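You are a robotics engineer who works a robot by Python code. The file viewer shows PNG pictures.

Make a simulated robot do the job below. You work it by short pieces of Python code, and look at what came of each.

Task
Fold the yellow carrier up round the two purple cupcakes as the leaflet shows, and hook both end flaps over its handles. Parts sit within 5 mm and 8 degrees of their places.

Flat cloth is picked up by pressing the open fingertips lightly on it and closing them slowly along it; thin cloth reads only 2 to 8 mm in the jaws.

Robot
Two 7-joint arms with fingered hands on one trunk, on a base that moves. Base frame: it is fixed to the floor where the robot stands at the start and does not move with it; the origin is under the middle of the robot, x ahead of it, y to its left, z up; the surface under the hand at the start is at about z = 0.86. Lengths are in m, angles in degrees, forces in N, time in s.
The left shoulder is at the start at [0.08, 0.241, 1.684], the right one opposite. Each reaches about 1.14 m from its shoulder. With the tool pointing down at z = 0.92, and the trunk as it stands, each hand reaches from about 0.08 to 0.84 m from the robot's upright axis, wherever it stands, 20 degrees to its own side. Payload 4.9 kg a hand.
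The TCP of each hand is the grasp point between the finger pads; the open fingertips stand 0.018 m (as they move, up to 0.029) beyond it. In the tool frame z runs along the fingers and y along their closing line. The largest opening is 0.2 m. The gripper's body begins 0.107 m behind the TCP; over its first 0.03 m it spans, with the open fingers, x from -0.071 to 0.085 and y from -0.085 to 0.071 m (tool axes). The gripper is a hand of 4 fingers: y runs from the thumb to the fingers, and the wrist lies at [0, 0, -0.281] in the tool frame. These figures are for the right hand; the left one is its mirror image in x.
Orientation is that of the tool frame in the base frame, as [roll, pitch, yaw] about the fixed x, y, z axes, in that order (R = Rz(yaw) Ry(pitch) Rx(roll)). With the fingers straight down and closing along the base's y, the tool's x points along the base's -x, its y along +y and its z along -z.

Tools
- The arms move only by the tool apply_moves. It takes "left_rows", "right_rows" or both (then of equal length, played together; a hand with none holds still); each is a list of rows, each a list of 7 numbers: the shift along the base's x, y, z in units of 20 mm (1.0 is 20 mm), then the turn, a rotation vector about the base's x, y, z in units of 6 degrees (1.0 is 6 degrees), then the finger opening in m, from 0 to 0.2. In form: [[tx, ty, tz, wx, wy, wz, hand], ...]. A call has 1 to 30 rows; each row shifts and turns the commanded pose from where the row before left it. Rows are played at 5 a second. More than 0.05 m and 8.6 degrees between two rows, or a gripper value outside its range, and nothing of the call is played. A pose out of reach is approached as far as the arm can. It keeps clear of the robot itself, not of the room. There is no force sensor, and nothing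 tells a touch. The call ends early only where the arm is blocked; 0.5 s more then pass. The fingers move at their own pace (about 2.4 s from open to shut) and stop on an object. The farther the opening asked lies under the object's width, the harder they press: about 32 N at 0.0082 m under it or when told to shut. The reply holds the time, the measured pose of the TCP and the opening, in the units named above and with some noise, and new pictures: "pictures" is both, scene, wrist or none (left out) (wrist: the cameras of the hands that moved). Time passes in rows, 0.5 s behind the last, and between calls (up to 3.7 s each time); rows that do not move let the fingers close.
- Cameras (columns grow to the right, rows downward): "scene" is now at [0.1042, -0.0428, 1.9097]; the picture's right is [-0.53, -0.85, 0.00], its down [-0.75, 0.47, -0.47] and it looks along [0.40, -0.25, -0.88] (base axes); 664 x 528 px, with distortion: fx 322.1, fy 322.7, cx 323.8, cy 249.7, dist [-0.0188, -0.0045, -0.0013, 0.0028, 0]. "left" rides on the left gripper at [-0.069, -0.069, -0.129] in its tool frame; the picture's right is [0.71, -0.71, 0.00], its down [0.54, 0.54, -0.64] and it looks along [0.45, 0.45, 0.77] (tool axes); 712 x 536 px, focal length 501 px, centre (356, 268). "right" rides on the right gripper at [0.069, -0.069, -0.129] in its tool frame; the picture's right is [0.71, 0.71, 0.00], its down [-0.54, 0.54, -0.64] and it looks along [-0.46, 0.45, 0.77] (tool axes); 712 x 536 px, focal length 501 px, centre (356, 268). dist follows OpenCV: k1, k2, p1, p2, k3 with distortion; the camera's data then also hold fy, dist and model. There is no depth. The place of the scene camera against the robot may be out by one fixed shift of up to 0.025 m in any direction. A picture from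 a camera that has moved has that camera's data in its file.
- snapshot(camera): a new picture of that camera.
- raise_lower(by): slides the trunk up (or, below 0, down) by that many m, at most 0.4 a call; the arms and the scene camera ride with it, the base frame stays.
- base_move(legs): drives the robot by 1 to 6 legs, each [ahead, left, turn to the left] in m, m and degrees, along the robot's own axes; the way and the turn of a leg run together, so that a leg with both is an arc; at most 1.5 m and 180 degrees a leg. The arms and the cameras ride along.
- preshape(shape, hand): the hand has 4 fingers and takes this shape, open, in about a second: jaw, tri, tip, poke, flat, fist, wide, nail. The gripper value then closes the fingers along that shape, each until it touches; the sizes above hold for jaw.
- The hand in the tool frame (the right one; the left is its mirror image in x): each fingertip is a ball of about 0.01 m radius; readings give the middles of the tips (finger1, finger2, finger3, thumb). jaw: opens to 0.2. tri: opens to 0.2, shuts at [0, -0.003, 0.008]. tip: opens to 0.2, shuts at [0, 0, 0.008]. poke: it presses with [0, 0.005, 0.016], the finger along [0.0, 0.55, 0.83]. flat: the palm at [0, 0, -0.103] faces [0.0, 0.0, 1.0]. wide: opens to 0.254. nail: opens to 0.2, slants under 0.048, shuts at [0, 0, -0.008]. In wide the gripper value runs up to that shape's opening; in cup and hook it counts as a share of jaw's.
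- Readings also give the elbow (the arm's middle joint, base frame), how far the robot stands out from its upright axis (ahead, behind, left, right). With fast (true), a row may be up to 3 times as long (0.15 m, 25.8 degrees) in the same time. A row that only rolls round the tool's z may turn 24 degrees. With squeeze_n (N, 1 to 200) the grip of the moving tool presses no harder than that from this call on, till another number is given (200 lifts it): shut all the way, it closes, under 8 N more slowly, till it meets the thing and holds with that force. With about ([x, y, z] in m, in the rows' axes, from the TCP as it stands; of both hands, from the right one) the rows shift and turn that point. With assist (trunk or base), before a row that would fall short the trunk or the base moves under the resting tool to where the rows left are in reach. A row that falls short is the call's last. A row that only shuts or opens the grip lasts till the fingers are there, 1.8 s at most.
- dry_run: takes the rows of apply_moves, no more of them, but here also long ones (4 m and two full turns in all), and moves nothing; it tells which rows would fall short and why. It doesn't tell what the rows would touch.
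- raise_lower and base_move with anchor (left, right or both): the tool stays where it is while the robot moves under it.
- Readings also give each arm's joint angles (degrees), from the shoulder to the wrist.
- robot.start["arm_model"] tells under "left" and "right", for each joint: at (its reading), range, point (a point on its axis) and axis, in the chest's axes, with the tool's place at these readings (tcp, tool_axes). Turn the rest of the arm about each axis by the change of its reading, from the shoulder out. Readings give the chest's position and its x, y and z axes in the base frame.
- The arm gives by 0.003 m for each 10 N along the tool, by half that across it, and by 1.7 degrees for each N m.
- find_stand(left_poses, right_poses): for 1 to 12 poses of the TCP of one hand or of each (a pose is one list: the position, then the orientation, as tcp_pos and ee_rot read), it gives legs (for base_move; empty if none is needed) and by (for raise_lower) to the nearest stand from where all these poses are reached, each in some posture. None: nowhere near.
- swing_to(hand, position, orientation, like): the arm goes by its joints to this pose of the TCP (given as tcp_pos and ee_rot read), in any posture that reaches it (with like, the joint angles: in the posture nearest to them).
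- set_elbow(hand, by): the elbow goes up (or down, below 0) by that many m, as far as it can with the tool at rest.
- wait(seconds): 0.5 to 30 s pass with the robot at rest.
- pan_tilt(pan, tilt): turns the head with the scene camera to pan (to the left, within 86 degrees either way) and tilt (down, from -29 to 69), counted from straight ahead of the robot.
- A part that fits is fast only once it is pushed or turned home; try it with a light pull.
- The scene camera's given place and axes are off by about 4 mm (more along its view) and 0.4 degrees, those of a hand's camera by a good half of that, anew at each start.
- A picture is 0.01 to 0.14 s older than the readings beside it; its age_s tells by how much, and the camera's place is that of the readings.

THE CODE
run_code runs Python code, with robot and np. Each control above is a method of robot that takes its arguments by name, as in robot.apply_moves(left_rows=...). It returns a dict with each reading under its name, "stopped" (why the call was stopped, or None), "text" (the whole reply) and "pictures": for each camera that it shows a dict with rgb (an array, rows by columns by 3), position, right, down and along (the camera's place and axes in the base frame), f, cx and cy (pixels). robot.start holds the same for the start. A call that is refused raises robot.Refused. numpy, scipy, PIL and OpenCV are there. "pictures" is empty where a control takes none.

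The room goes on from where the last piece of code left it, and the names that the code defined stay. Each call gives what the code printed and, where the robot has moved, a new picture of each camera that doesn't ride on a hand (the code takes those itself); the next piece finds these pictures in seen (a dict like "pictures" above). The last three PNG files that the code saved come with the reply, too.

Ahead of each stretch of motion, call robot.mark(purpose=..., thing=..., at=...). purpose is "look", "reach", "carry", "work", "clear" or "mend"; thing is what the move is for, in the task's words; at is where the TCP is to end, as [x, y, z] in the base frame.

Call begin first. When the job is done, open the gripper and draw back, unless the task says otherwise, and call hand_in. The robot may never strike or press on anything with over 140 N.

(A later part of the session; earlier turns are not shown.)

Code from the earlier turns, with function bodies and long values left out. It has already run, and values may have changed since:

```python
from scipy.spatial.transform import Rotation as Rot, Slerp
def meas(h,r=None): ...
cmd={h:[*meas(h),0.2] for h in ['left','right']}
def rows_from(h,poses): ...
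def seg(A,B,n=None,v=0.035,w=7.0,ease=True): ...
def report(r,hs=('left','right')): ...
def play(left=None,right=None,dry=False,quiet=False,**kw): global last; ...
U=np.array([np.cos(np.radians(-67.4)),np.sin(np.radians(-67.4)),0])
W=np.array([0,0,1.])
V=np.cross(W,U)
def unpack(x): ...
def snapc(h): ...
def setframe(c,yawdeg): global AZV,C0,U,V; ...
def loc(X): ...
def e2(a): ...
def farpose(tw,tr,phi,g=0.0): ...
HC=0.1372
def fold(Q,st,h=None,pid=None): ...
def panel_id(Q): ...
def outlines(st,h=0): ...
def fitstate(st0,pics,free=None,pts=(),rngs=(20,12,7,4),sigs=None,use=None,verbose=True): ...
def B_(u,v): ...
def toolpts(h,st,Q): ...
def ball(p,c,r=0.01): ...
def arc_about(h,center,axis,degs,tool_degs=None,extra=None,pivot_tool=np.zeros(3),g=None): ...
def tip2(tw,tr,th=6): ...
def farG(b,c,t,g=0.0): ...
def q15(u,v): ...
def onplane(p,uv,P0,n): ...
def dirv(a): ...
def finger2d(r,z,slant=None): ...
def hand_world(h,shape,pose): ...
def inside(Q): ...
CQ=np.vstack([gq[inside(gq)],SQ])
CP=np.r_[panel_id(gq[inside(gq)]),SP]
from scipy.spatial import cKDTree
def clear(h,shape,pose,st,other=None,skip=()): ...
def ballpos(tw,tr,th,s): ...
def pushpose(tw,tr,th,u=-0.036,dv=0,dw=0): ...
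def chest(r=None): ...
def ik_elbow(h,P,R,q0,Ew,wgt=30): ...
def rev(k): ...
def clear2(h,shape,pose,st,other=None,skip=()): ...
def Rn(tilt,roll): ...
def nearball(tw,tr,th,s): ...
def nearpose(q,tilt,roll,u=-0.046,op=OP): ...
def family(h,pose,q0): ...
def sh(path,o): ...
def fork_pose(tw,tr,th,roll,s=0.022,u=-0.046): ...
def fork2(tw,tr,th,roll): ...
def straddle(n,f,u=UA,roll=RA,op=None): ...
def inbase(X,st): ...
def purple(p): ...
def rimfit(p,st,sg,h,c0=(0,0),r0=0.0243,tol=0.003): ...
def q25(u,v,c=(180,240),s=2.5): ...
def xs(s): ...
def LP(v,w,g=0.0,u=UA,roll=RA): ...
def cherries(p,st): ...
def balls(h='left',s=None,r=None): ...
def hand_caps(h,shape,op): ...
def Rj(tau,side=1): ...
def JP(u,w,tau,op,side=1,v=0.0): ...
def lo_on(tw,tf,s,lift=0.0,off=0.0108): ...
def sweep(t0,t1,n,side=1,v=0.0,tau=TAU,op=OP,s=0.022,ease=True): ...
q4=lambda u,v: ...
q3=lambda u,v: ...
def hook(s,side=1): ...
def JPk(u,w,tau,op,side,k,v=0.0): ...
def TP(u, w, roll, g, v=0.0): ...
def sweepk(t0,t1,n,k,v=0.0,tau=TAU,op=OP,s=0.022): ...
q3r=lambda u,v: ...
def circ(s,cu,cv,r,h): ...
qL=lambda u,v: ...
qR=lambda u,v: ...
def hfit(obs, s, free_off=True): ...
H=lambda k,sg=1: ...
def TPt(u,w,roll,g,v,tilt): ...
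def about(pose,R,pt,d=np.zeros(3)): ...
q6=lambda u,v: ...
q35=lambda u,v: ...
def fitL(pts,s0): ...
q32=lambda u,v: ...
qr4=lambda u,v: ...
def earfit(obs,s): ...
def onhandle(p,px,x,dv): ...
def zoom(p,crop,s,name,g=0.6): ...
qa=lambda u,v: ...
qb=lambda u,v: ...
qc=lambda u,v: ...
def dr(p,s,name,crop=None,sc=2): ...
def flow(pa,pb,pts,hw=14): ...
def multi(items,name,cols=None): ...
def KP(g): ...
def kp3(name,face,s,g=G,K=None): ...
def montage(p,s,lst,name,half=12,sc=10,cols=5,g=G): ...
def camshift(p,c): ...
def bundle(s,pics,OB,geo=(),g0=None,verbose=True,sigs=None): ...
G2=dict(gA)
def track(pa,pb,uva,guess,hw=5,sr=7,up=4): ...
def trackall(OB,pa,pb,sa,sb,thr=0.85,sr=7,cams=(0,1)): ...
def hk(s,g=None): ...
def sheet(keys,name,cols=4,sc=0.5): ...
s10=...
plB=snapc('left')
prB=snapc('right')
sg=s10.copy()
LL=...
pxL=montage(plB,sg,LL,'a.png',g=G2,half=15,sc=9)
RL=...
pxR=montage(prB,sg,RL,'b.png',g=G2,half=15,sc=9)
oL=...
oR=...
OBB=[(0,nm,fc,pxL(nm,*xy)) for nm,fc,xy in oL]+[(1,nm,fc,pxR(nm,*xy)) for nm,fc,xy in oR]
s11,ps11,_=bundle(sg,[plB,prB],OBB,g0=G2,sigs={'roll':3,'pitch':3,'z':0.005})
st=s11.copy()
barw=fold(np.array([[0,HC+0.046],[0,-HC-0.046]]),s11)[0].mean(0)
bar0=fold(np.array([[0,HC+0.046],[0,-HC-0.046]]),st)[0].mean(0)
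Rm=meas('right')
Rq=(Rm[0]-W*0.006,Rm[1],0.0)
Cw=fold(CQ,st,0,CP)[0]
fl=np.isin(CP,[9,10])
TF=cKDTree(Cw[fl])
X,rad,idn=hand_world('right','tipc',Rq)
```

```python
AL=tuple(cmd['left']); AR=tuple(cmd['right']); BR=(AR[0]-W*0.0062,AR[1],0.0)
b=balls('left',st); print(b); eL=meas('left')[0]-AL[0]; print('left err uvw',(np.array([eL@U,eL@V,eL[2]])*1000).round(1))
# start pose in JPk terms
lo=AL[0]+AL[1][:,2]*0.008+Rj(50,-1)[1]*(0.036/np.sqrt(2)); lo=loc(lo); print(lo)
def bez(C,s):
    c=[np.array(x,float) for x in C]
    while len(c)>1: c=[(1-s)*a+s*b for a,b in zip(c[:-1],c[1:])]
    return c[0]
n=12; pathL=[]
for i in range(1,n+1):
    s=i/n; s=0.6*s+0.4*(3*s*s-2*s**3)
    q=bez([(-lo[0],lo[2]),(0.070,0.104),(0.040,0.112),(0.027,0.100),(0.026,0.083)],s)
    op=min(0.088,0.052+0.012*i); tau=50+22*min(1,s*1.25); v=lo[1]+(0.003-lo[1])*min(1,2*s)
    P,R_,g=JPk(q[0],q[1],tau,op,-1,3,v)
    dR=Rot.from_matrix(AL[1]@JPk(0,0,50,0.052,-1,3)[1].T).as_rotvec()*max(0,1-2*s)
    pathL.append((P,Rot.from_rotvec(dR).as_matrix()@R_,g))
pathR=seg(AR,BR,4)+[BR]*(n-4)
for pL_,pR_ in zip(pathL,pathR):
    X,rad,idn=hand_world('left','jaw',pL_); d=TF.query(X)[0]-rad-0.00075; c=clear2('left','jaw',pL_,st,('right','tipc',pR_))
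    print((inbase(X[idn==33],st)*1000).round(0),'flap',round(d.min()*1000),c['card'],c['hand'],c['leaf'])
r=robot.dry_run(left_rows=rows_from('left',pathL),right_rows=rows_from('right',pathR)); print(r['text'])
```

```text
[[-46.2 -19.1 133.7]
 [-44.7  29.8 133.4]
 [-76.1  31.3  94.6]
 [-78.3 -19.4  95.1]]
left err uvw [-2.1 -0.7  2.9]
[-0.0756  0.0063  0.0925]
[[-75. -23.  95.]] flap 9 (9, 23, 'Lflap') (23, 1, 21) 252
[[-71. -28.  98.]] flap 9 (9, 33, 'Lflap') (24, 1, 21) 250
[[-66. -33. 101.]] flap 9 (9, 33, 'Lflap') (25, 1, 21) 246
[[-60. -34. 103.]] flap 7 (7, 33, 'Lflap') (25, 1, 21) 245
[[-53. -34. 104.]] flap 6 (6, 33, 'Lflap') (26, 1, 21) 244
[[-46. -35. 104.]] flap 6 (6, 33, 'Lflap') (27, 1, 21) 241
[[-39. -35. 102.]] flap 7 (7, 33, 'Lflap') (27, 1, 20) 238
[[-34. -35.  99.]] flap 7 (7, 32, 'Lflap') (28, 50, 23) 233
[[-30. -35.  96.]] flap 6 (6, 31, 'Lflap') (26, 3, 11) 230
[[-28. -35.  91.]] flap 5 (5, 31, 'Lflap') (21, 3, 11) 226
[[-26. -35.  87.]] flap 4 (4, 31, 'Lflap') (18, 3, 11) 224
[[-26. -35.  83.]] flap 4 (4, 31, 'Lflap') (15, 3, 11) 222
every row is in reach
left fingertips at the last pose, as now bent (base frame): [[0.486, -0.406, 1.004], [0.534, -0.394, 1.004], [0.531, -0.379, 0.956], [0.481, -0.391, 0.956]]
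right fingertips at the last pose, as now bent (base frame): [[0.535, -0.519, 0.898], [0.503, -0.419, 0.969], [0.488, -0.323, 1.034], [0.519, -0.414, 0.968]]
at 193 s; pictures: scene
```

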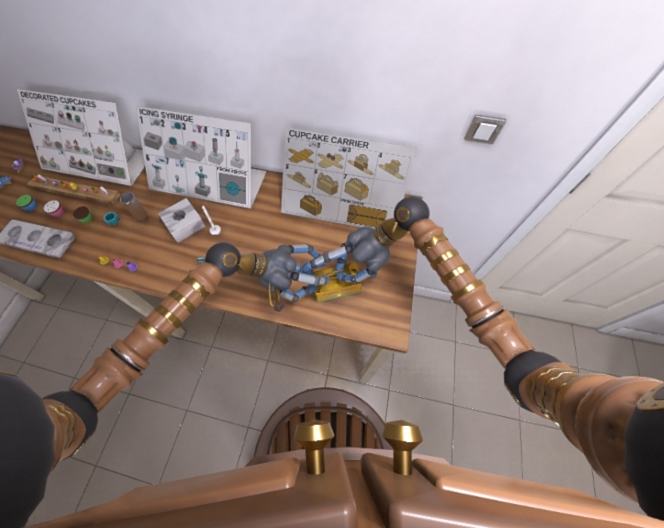

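```python
pathL=[(p+W*0.002*min(1,(i+1)/3),R_,g) for i,(p,R_,g) in enumerate(pathL)]
robot.mark(purpose='reach',thing='side walls of the yellow carrier',at=[float(x) for x in pathL[-1][0]])
r=play(left=pathL,right=pathR); print(balls('left',st)); print(balls('right',st))
plC=snapc('left'); prC=snapc('right')
o=trackall(OBB,(plB,prB),(plC,prC),s11,st,thr=0.8,sr=10,cams=(1,)); print(len(o),[b[1] for b in o])
s12,ps12,_=bundle(st,[plC,prC],o,g0=G2,sigs={'roll':0.5,'pitch':0.5,'Nw':0.5,'Nr':0.5,'Lw':0.5,'Lf':0.5}); print(loc(s12[:3])); print(balls('left',s12))
dr(plC,s12,'a.png',None,2); dr(ps12[1],s12,'b.png',(100,0,700,400),2)
```

```text
left tcp [ 0.5073 -0.3855  0.9847] err mm [0.4 0.3 0.8] rot err [-0.2  0.  -0. ] grip 0.0865 q [-81.5, -23.2, 55.9, 90.9, 96.3, -50.7, -46.0]
right tcp [ 0.512  -0.4187  0.974 ] err mm [-0.7  1.9  1.5] rot err [-0.1  0.2 -0.1] grip 0.0107 q [64.0, 23.0, -90.2, 96.0, 56.7, -86.1, -164.3]
[[ -2.8 -34.4 159.3]
 [ -3.1  41.7 158.5]
 [-25.4  41.8  85. ]
 [-25.5 -34.   86.9]]
[[114.1  -2.7  39.6]
 [  9.1  -7.9 112.1]
 [-86.7   2.1 175.2]
 [  7.9   9.7 109.9]]
9 ['b1RN', 'f1RN', 'f3RN', 's1RF', 's1RN', 'e2RF', 'e2RN', 'e1RF', 'h2RF']
{'x': (0.5107, 0.0019), 'y': (-0.4073, 0.0018), 'z': (0.8601, 0.0009), 'yaw': (-76.1, 0.4), 'roll': (0.3, 0.4), 'pitch': (-0.2, 0.4), 'Fw': (86.4, 0.5), 'Fr': (100.2, 0.6), 'Fh': (-89.7, 1.3), 'Nw': (92.2, 0.5), 'Nr': (95.0, 0.5), 'Nh': (-98.8, 1.6), 'Rw': (87.9, 0.4), 'Rf': (46.9, 0.9), 'Lw': (87.3, 0.5), 'Lf': (47.4, 0.5)}
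cams [array([-0.,  0.,  0.]), array([-0. , -0. ,  0.1])] {}
[] rms 0.36413435211672746
crease F,N [ 6.3 61.9] [ 0.4 61.6] bar F,N [  0.8 107.5] [ -0.9 107.6] roof sag F,N 6.6 7.2
[-0.      0.0013 -0.    ]
[[ -2.  -34.9 159.6]
 [ -2.8  41.3 158.3]
 [-25.3  40.8  84.9]
 [-24.9 -35.   87.2]]
at 196 s; pictures: scene, a.png, b.png
```

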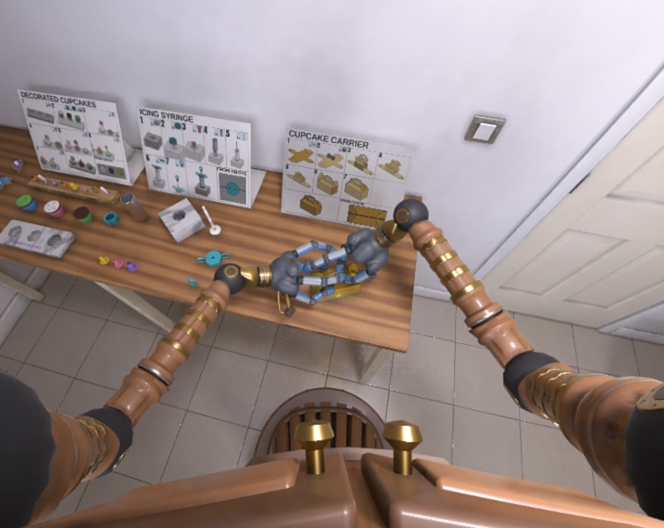

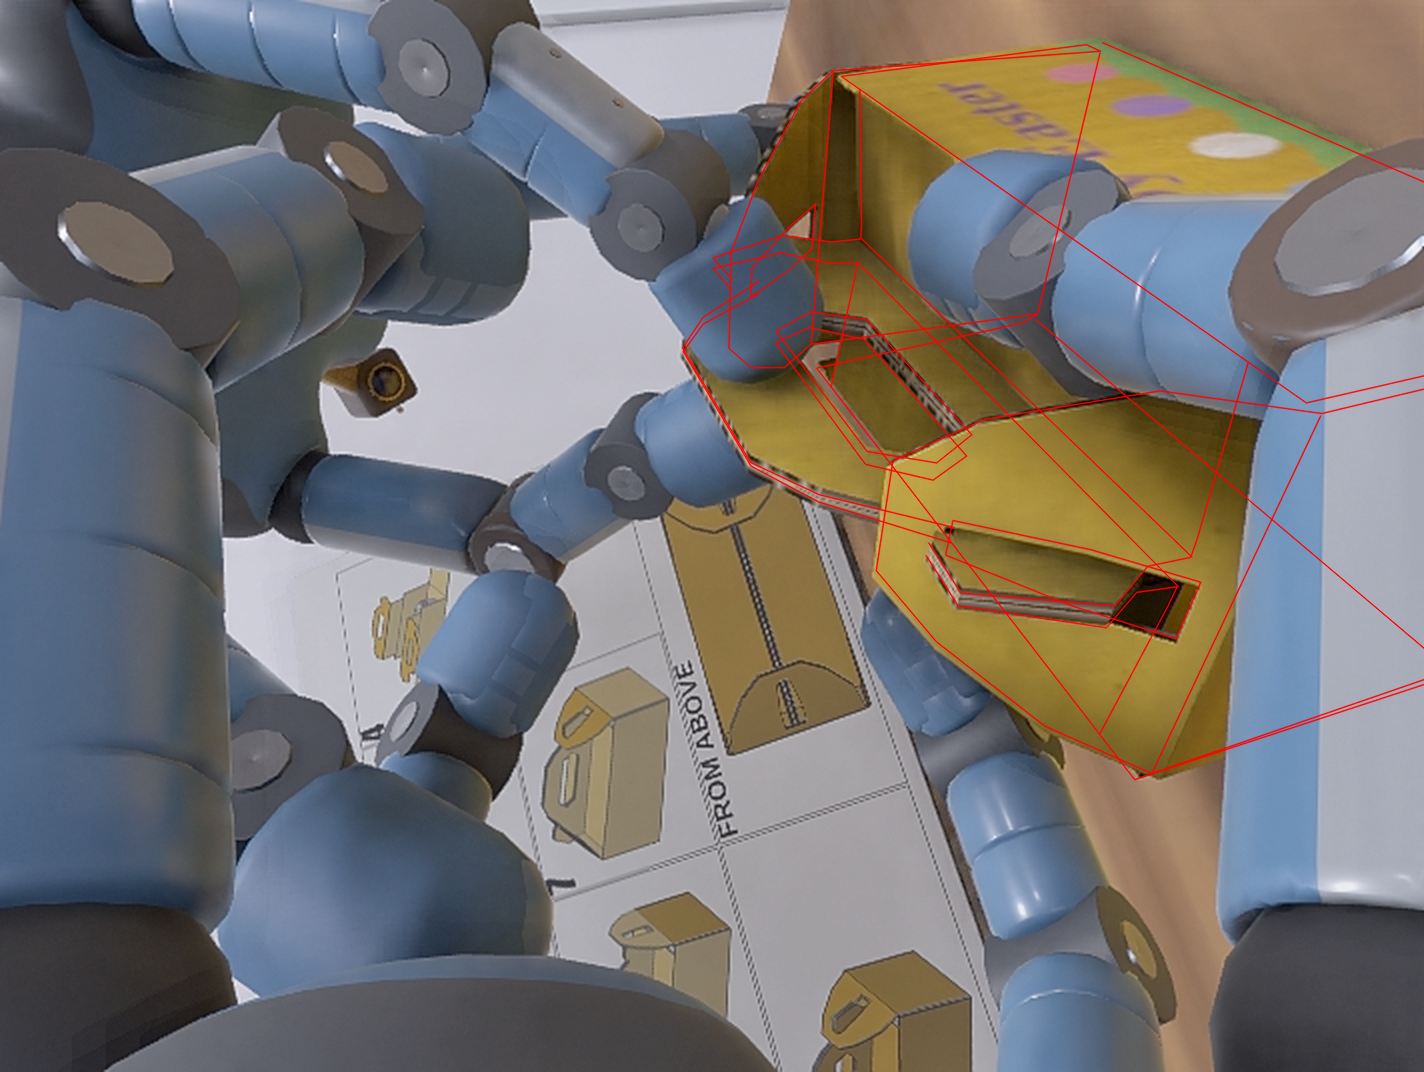

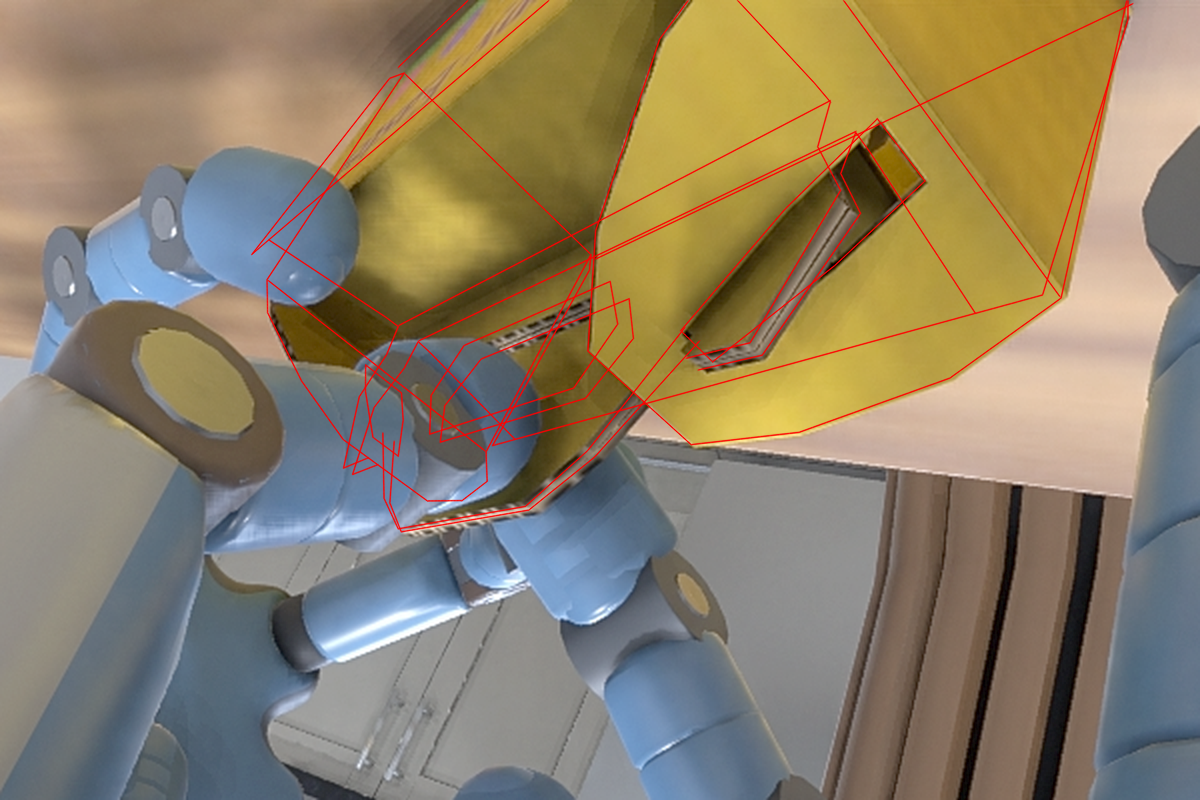

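```python
AL=tuple(cmd['left']); BL=(AL[0]-W*0.009,AL[1],AL[2])
robot.mark(purpose='work',thing='side walls of the yellow carrier',at=[float(x) for x in BL[0]])
r=play(left=seg(AL,BL,5)); print(balls('left',s12)); print(balls('right',s12)); report(r,['right'])
plD=snapc('left'); prD=snapc('right')
sg=s12.copy(); sg[6:]=s11[6:]; sg[4:6]=0
LL=[('w0RN',-1),('w1RN',-1),('r0RN',-1),('r1RN',-1),('b1RN',1),('f3LN',-1),('f3LF',-1),('f2LN',-1),('b1LF',-1),('s1LN',-1),('s1LF',-1),('e2LN',-1),('e2LF',-1),('e1LN',-1),('e3LN',-1),('h2LN',-1),('h2RN',-1),('h1LN',-1),('o1RN',-1),('w1LF',1)]
pxL=montage(plD,sg,LL,'a.png',g=G2,half=13,sc=10)
RL=[('b0RN',-1),('b1RN',-1),('f1RN',-1),('f2RN',-1),('f3RN',-1),('f3RF',-1),('f1RF',-1),('s1RF',-1),('s1RN',-1),('e2RF',-1),('e2RN',-1),('e1RF',-1),('h2RF',-1),('r1LF',-1),('h2LF',-1)]
pxR=montage(prD,sg,RL,'b.png',g=G2,half=13,sc=10); dr(plD,sg,'c.png',(330,0,712,420),3)
```

```text
left tcp [ 0.507  -0.3861  0.9758] err mm [ 0.1 -0.3  0.9] rot err [-0.2  0.  -0. ] grip 0.0865 q [-81.3, -22.6, 56.0, 89.4, 96.5, -51.0, -47.5]
[[ -1.5 -35.4 150.7]
 [ -2.3  40.8 149.4]
 [-24.9  40.3  76. ]
 [-24.4 -35.5  78.3]]
[[114.3  -3.   39.2]
 [  9.6  -8.6 112.1]
 [-86.1   1.2 175.5]
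 [  8.2   9.  109.8]]
right tcp [ 0.512  -0.4187  0.9739] err mm [-0.7  1.9  1.4] rot err [-0.1  0.2 -0.1] grip 0.0107 q [64.0, 23.0, -90.2, 96.0, 56.7, -86.0, -164.3]
at 197 s; pictures: scene, a.png, b.png, c.png
```

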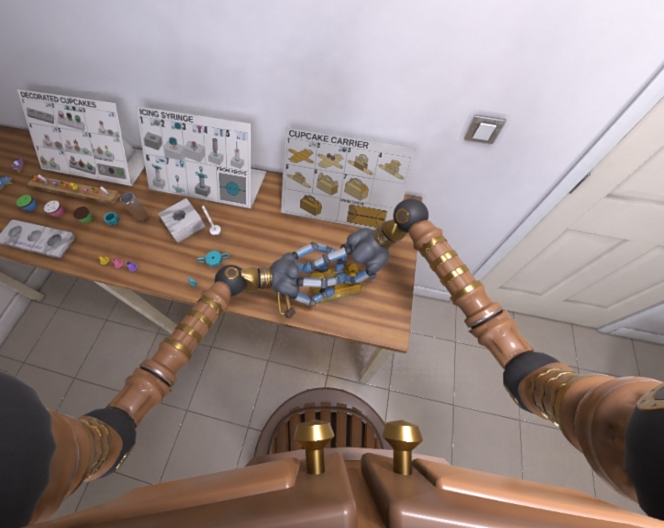

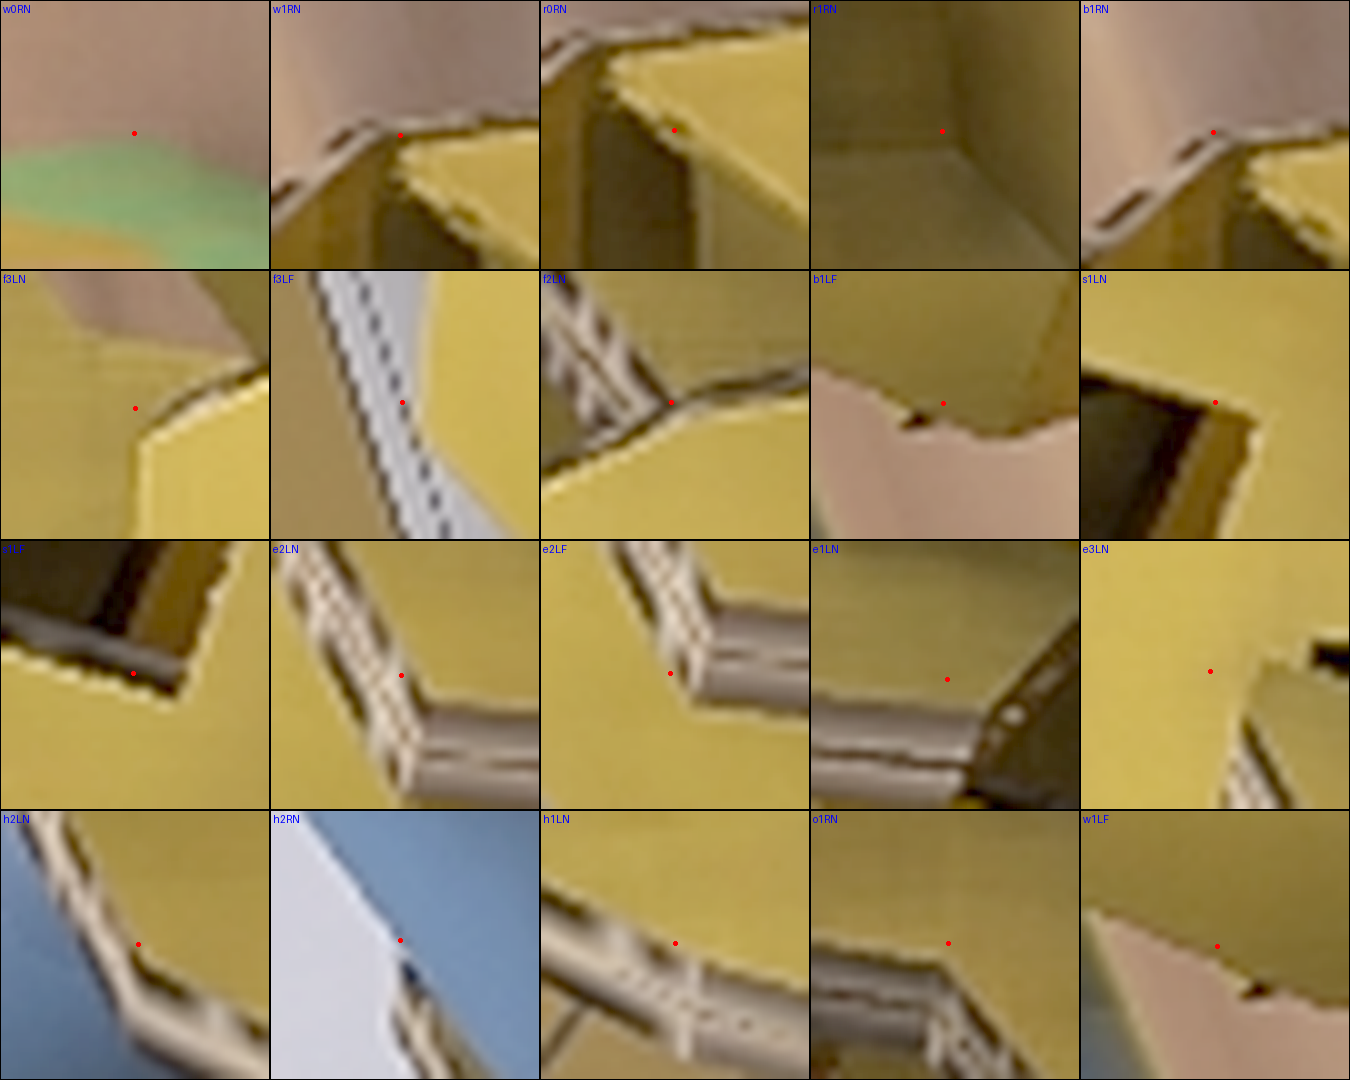

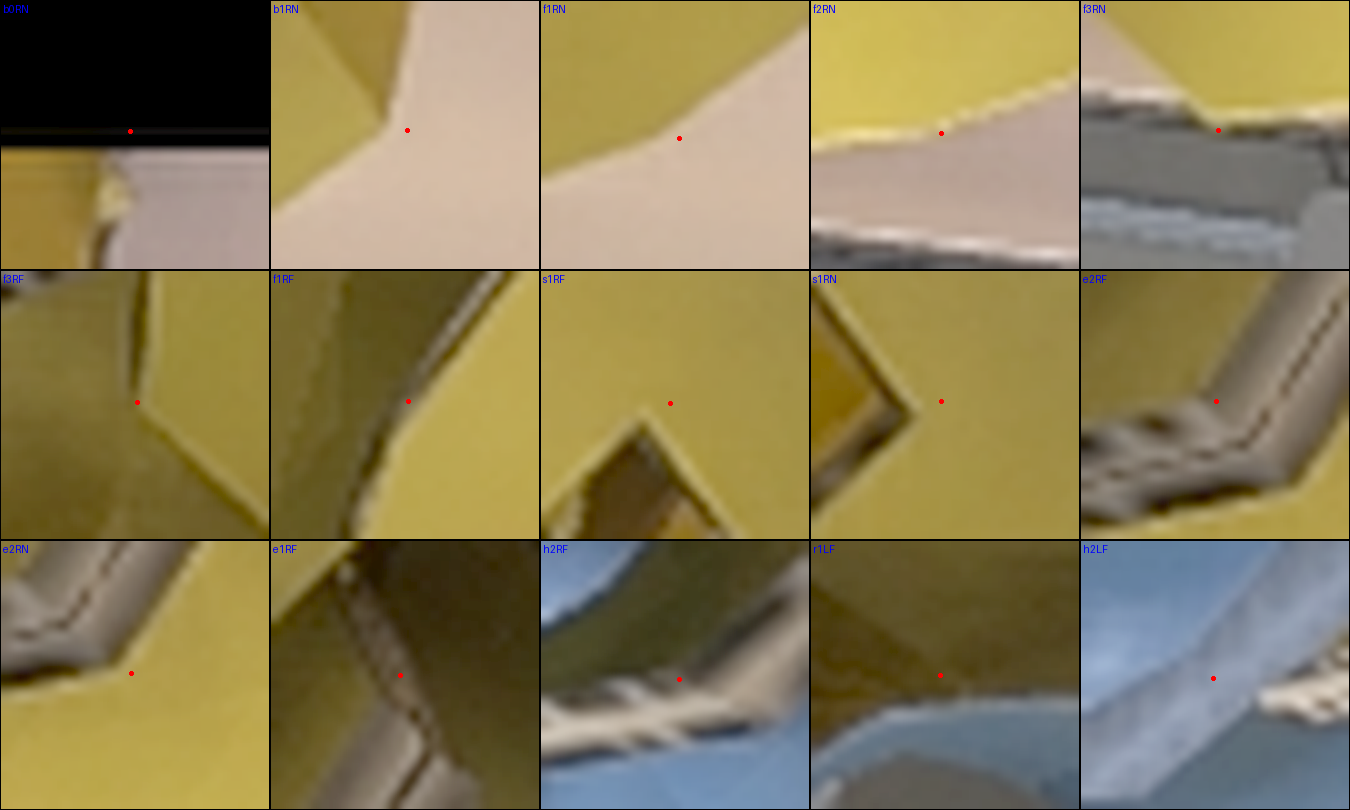

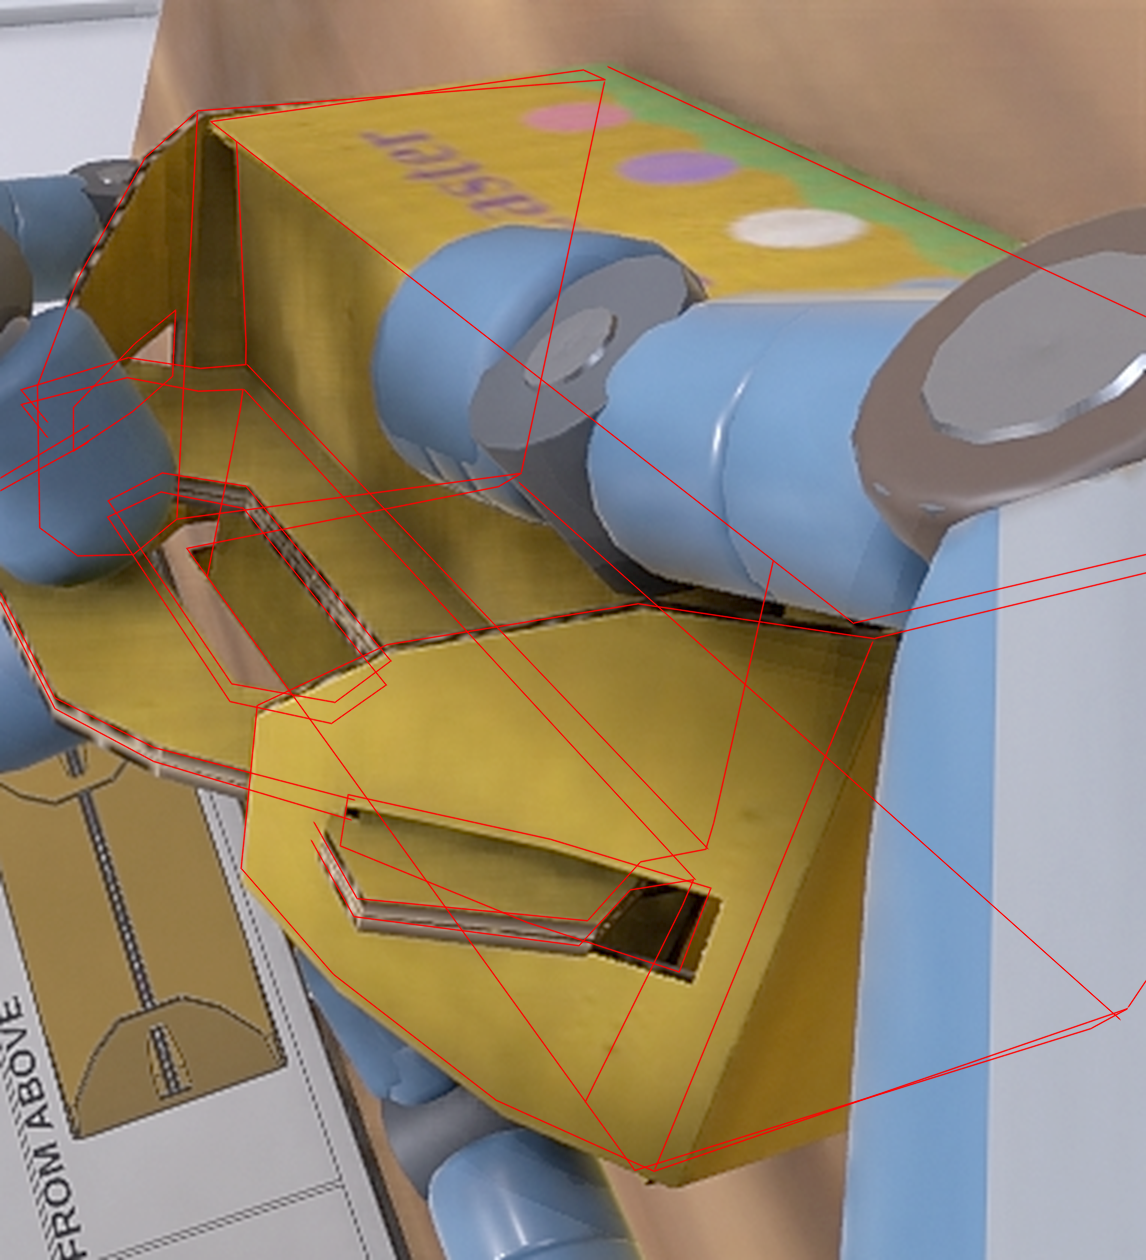

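```python
oL=[('w0RN',-1,(145,139)),('w1RN',-1,(400,152)),('r0RN',-1,(692,150)),('r1RN',-1,(955,148)),('b1RN',1,(1228,142)),('f3LN',-1,(140,440)),('f3LF',-1,(418,436)),('f2LN',-1,(680,416)),('b1LF',-1,(1005,437)),('s1LN',-1,(1258,421)),('s1LF',-1,(178,700)),('e2LN',-1,(426,702)),('e2LF',-1,(692,704)),('e1LN',-1,(984,712)),('h2LN',-1,(143,962)),('o1RN',-1,(942,964))]
oR=[('b0RN',-1,(108,170)),('b1RN',-1,(386,127)),('f1RN',-1,(668,130)),('f3RN',-1,(1213,128)),('f3RF',-1,(138,408)),('f1RF',-1,(396,430)),('s1RF',-1,(642,416)),('s1RN',-1,(916,416)),('e2RF',-1,(1198,396)),('e2RN',-1,(115,665)),('e1RF',-1,(390,698)),('h2RF',-1,(676,678))]
OBD=[(0,nm,fc,pxL(nm,*xy)) for nm,fc,xy in oL]+[(1,nm,fc,pxR(nm,*xy)) for nm,fc,xy in oR]
SG={'roll':0.7,'pitch':0.7}
s13,ps13,_=bundle(sg,[plD,prD],OBD,g0=G2,sigs=SG); hk(s13)
AL=tuple(cmd['left']); AR=tuple(cmd['right'])
BL=(AL[0]-W*0.0025,AL[1],AL[2]); BR=(AR[0]+W*0.005+V*0.001,AR[1],0.0)
robot.mark(purpose='work',thing='handles of the yellow carrier',at=[float(x) for x in BR[0]])
r=play(left=seg(AL,BL,2)+[BL]*4,right=[AR]+seg(AR,BR,5)); print(balls('left',s13)); print(balls('right',s13))
def refit(OB0,p0,s0_,p1,sg_=None,thr=0.85,sr=10,sigs=None):
    sg_=s0_ if sg_ is None else sg_
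    o=trackall(OB0,p0,p1,s0_,sg_,thr=thr,sr=sr); print(len(o),'lost',[a[1] for a in OB0 if a[1] not in [b[1] for b in o if b[0]==a[0]]])
    s_,ps_,_=bundle(sg_,list(p1),o,g0=G2,sigs=sigs or {'roll':1.5,'pitch':1.5,'z':0.002}); hk(s_); return s_,ps_,o
plE=snapc('left'); prE=snapc('right')
s14,ps14,OBE=refit(OBD,(plD,prD),s13,(plE,prE))
dr(ps14[0],s14,'a.png',(330,0,712,420),3); dr(ps14[1],s14,'b.png',(200,0,700,330),3)
multi([(plD,(425,255,485,315),12),(plE,(425,255,485,315),12)],'c.png')
```

```text
{'x': (0.5088, 0.0012), 'y': (-0.4054, 0.0012), 'z': (0.8598, 0.0008), 'yaw': (-75.5, 0.2), 'roll': (-0.4, 0.2), 'pitch': (0.2, 0.2), 'Fw': (88.6, 0.3), 'Fr': (98.3, 0.3), 'Fh': (-92.7, 0.7), 'Nw': (92.5, 0.2), 'Nr': (94.6, 0.3), 'Nh': (-100.4, 0.4), 'Rw': (87.3, 0.1), 'Rf': (47.2, 0.6), 'Lw': (87.4, 0.2), 'Lf': (46.6, 0.4)}
cams [array([-0.1, -0.6, -0.2]), array([0.1, 0.5, 0.8])] {}
[('r0RN', [-1.0, -0.2]), ('b1LF', [-1.1, 0.2]), ('o1RN', [1.8, 0.0])] rms 0.4725011962877017
crease F,N [ 3.8 61.8] [ 0.8 61.6] bar F,N [  0.4 107.7] [ -1.8 107.6] roof sag F,N 6.9 7.1
R hinge [73.3 66.8] [('e3F', np.float64(41.6), np.float64(3.3)), ('h1F', np.float64(60.6), np.float64(0.2)), ('e3N', np.float64(41.5), np.float64(3.2)), ('h1N', np.float64(60.5), np.float64(0.2))]
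L hinge [-73.2  66.8] [('e3F', np.float64(41.5), np.float64(2.9)), ('h1F', np.float64(60.5), np.float64(-0.3)), ('e3N', np.float64(41.5), np.float64(2.9)), ('h1N', np.float64(60.5), np.float64(-0.3))]
left tcp [ 0.5061 -0.3859  0.9744] err mm [-0.8 -0.1  2. ] rot err [-0.3  0.1  0.1] grip 0.0873 q [-81.1, -22.4, 55.8, 89.4, 96.6, -50.9, -47.6]
right tcp [ 0.5127 -0.4176  0.9755] err mm [-1.   2.8 -2. ] rot err [-0.3  0.2 -0.1] grip 0.0105 q [63.5, 23.2, -89.8, 96.2, 56.8, -86.2, -163.8]
[[ -1.1 -36.5 149.2]
 [ -1.2  39.6 148.7]
 [-23.   39.6  77.4]
 [-22.8 -34.9  77.4]]
[[115.6  -2.4  42.2]
 [ 11.   -8.3 112.1]
 [-86.1   2.2 176.4]
 [  8.9   9.9 111.8]]
23 lost ['w1RN', 'r1RN', 'b1RN', 'f2LN', 'b0RN']
{'x': (0.5113, 0.0013), 'y': (-0.4076, 0.0013), 'z': (0.8609, 0.001), 'yaw': (-74.8, 0.2), 'roll': (-0.1, 0.3), 'pitch': (-0.9, 0.3), 'Fw': (88.6, 0.3), 'Fr': (97.8, 0.4), 'Fh': (-92.7, 0.8), 'Nw': (92.9, 0.3), 'Nr': (93.4, 0.4), 'Nh': (-99.7, 0.5), 'Rw': (87.4, 0.2), 'Rf': (47.1, 0.7), 'Lw': (87.5, 0.2), 'Lf': (45.3, 0.6)}
cams [array([-0.7,  0.2, -0.8]), array([ 0.6, -0.2,  0.1])] {}
[('w0RN', [-3.1, -0.7]), ('f3LF', [-7.1, -6.4]), ('s1LN', [1.0, -0.1]), ('o1RN', [2.7, 0.4])] rms 1.595141841186304
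crease F,N [ 3.7 62.1] [ 1.3 62.1] bar F,N [  0.8 108. ] [ -1.4 108. ] roof sag F,N 6.4 6.3
R hinge [73.2 66.8] [('e3F', np.float64(41.8), np.float64(3.5)), ('h1F', np.float64(60.8), np.float64(0.5)), ('e3N', np.float64(41.8), np.float64(3.5)), ('h1N', np.float64(60.8), np.float64(0.5))]
L hinge [-73.1  66.8] [('e3F', np.float64(41.8), np.float64(2.4)), ('h1F', np.float64(60.7), np.float64(-1.2)), ('e3N', np.float64(41.8), np.float64(2.4)), ('h1N', np.float64(60.7), np.float64(-1.2))]
at 199 s; pictures: scene, a.png, b.png, c.png
```

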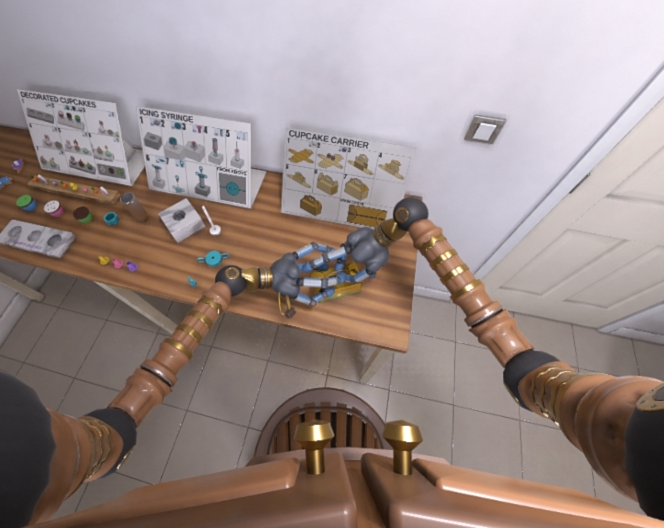

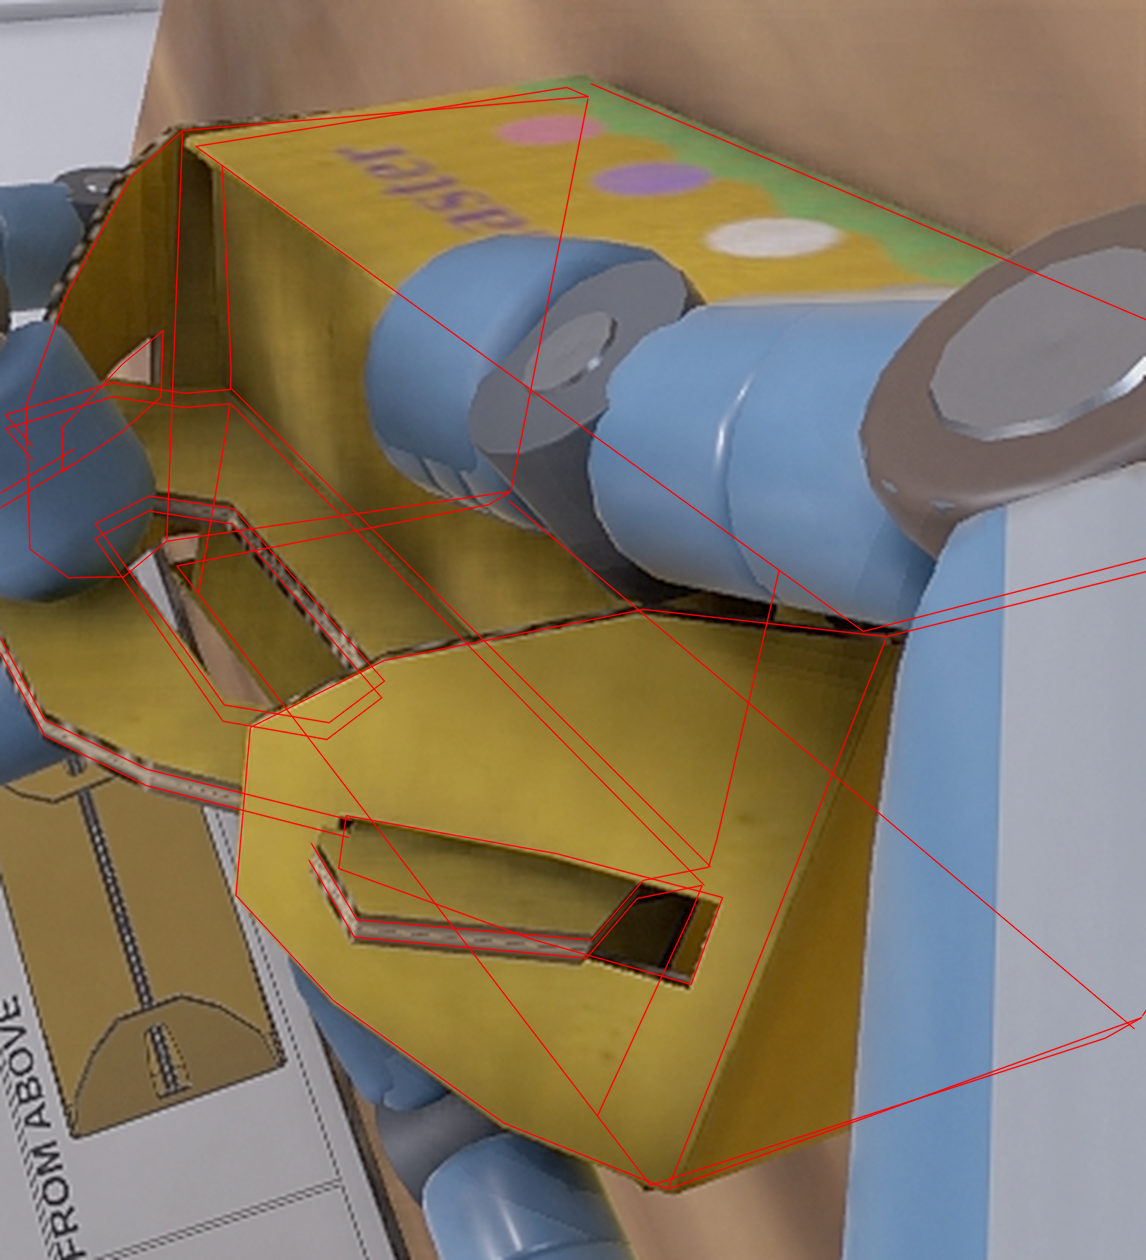

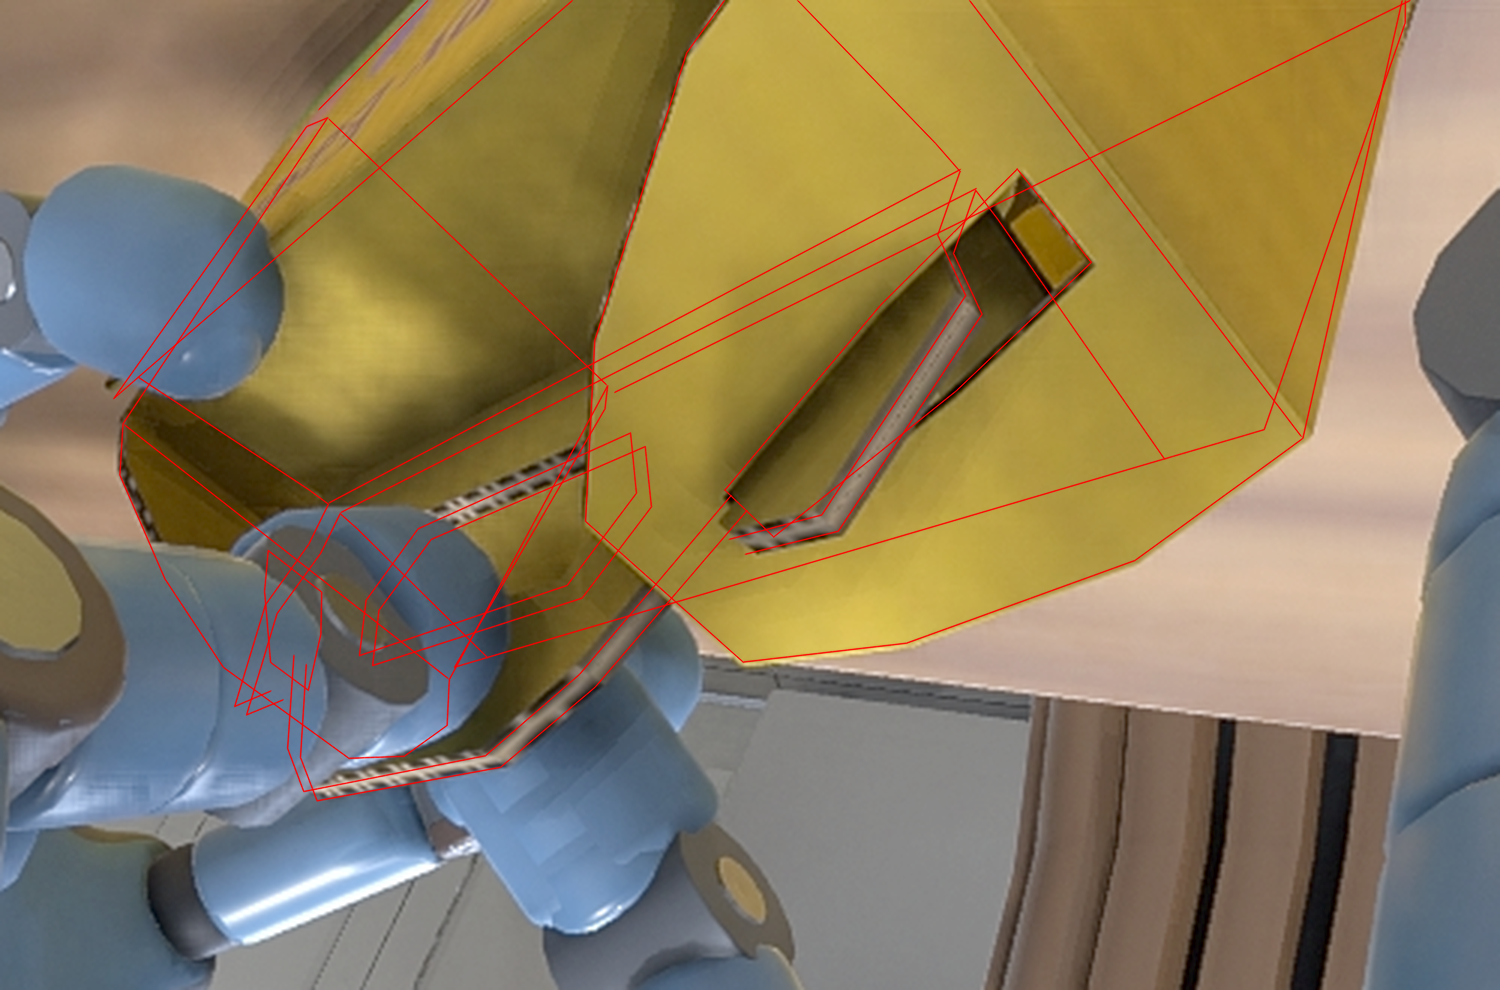

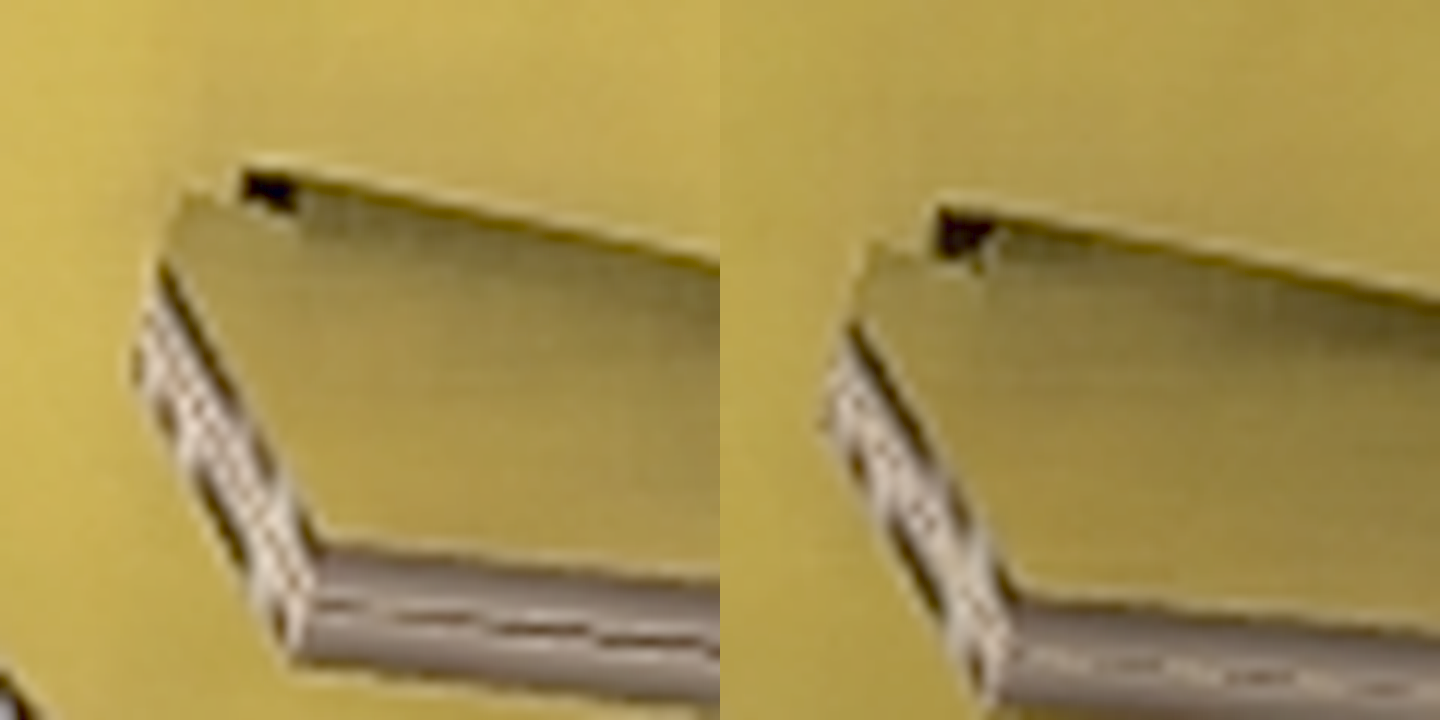

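```python
AL=tuple(cmd['left']); AR=tuple(cmd['right'])
BL=(AL[0]-W*0.0015-V*0.0007,AL[1],AL[2]); BR=(AR[0]+W*0.004+V*0.0005,AR[1],0.0)
robot.mark(purpose='work',thing='handles of the yellow carrier',at=[float(x) for x in BR[0]])
r=play(left=seg(AL,BL,4),right=seg(AR,BR,4)); print(balls('left',s13)); print(balls('right',s13))
plF=snapc('left'); prF=snapc('right')
OBD2=[o for o in OBD if o[1] not in ('w0RN','f3LF')]
s15,ps15,OBF=refit(OBD2,(plD,prD),s13,(plF,prF),s14,thr=0.8,sr=9)
dr(ps15[0],s15,'a.png',(330,0,712,420),3); dr(ps15[1],s15,'b.png',(200,0,700,330),3)
multi([(plE,(425,258,485,318),12),(plF,(425,258,485,318),12)],'c.png')
```

```text
left tcp [ 0.5069 -0.3863  0.9763] err mm [ 0.7 -0.3  5.4] rot err [-0.5  0.1  0.2] grip 0.0866 q [-81.0, -22.4, 55.7, 89.4, 96.7, -50.9, -47.5]
right tcp [ 0.512  -0.4179  0.9782] err mm [-2.2  2.3 -3.3] rot err [-0.4  0.3  0. ] grip 0.0098 q [63.4, 23.3, -89.7, 96.5, 56.9, -86.5, -163.6]
[[ -0.5 -35.8 151.2]
 [ -0.8  40.4 150.7]
 [-22.4  40.2  79.2]
 [-22.  -34.2  79.3]]
[[115.8  -3.2  45.1]
 [ 10.9  -8.  114. ]
 [-86.1   1.5 178.9]
 [  9.    9.1 114.5]]
15 lost ['w1RN', 'b1RN', 'b0RN', 'f3RN', 'f3RF', 'f1RF', 's1RF', 's1RN', 'e2RF', 'e2RN', 'e1RF']
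{'x': (0.5099, 0.0016), 'y': (-0.4078, 0.0016), 'z': (0.8611, 0.0012), 'yaw': (-74.6, 0.3), 'roll': (-0.4, 0.4), 'pitch': (-2.3, 0.3), 'Fw': (88.4, 2.4), 'Fr': (97.2, 2.4), 'Fh': (-89.8, 3.9), 'Nw': (92.4, 0.5), 'Nr': (93.3, 0.4), 'Nh': (-100.0, 0.7), 'Rw': (83.7, 1.2), 'Rf': (41.9, 2.4), 'Lw': (88.1, 0.4), 'Lf': (46.0, 0.6)}
cams [array([-1. ,  0.8, -1.1]), array([ 1.1, -0.7,  0.9])] {}
[('o1RN', [1.6, -0.1]), ('b1RN', [0.5, -1.8]), ('f1RN', [-0.6, 3.3])] rms 0.7995410630125244
crease F,N [ 3.9 62.6] [ 0.8 62.5] bar F,N [ -0.7 108.4] [ -2.7 108.4] roof sag F,N 5.6 5.7
R hinge [77.6 66.5] [('e3F', np.float64(45.0), np.float64(-6.2)), ('h1F', np.float64(63.3), np.float64(-12.1)), ('e3N', np.float64(44.9), np.float64(-6.2)), ('h1N', np.float64(63.3), np.float64(-12.1))]
L hinge [-72.4  66.9] [('e3F', np.float64(41.4), np.float64(4.1)), ('h1F', np.float64(60.4), np.float64(1.0)), ('e3N', np.float64(41.4), np.float64(4.1)), ('h1N', np.float64(60.4), np.float64(1.0))]
at 200 s; pictures: scene, a.png, b.png, c.png
```

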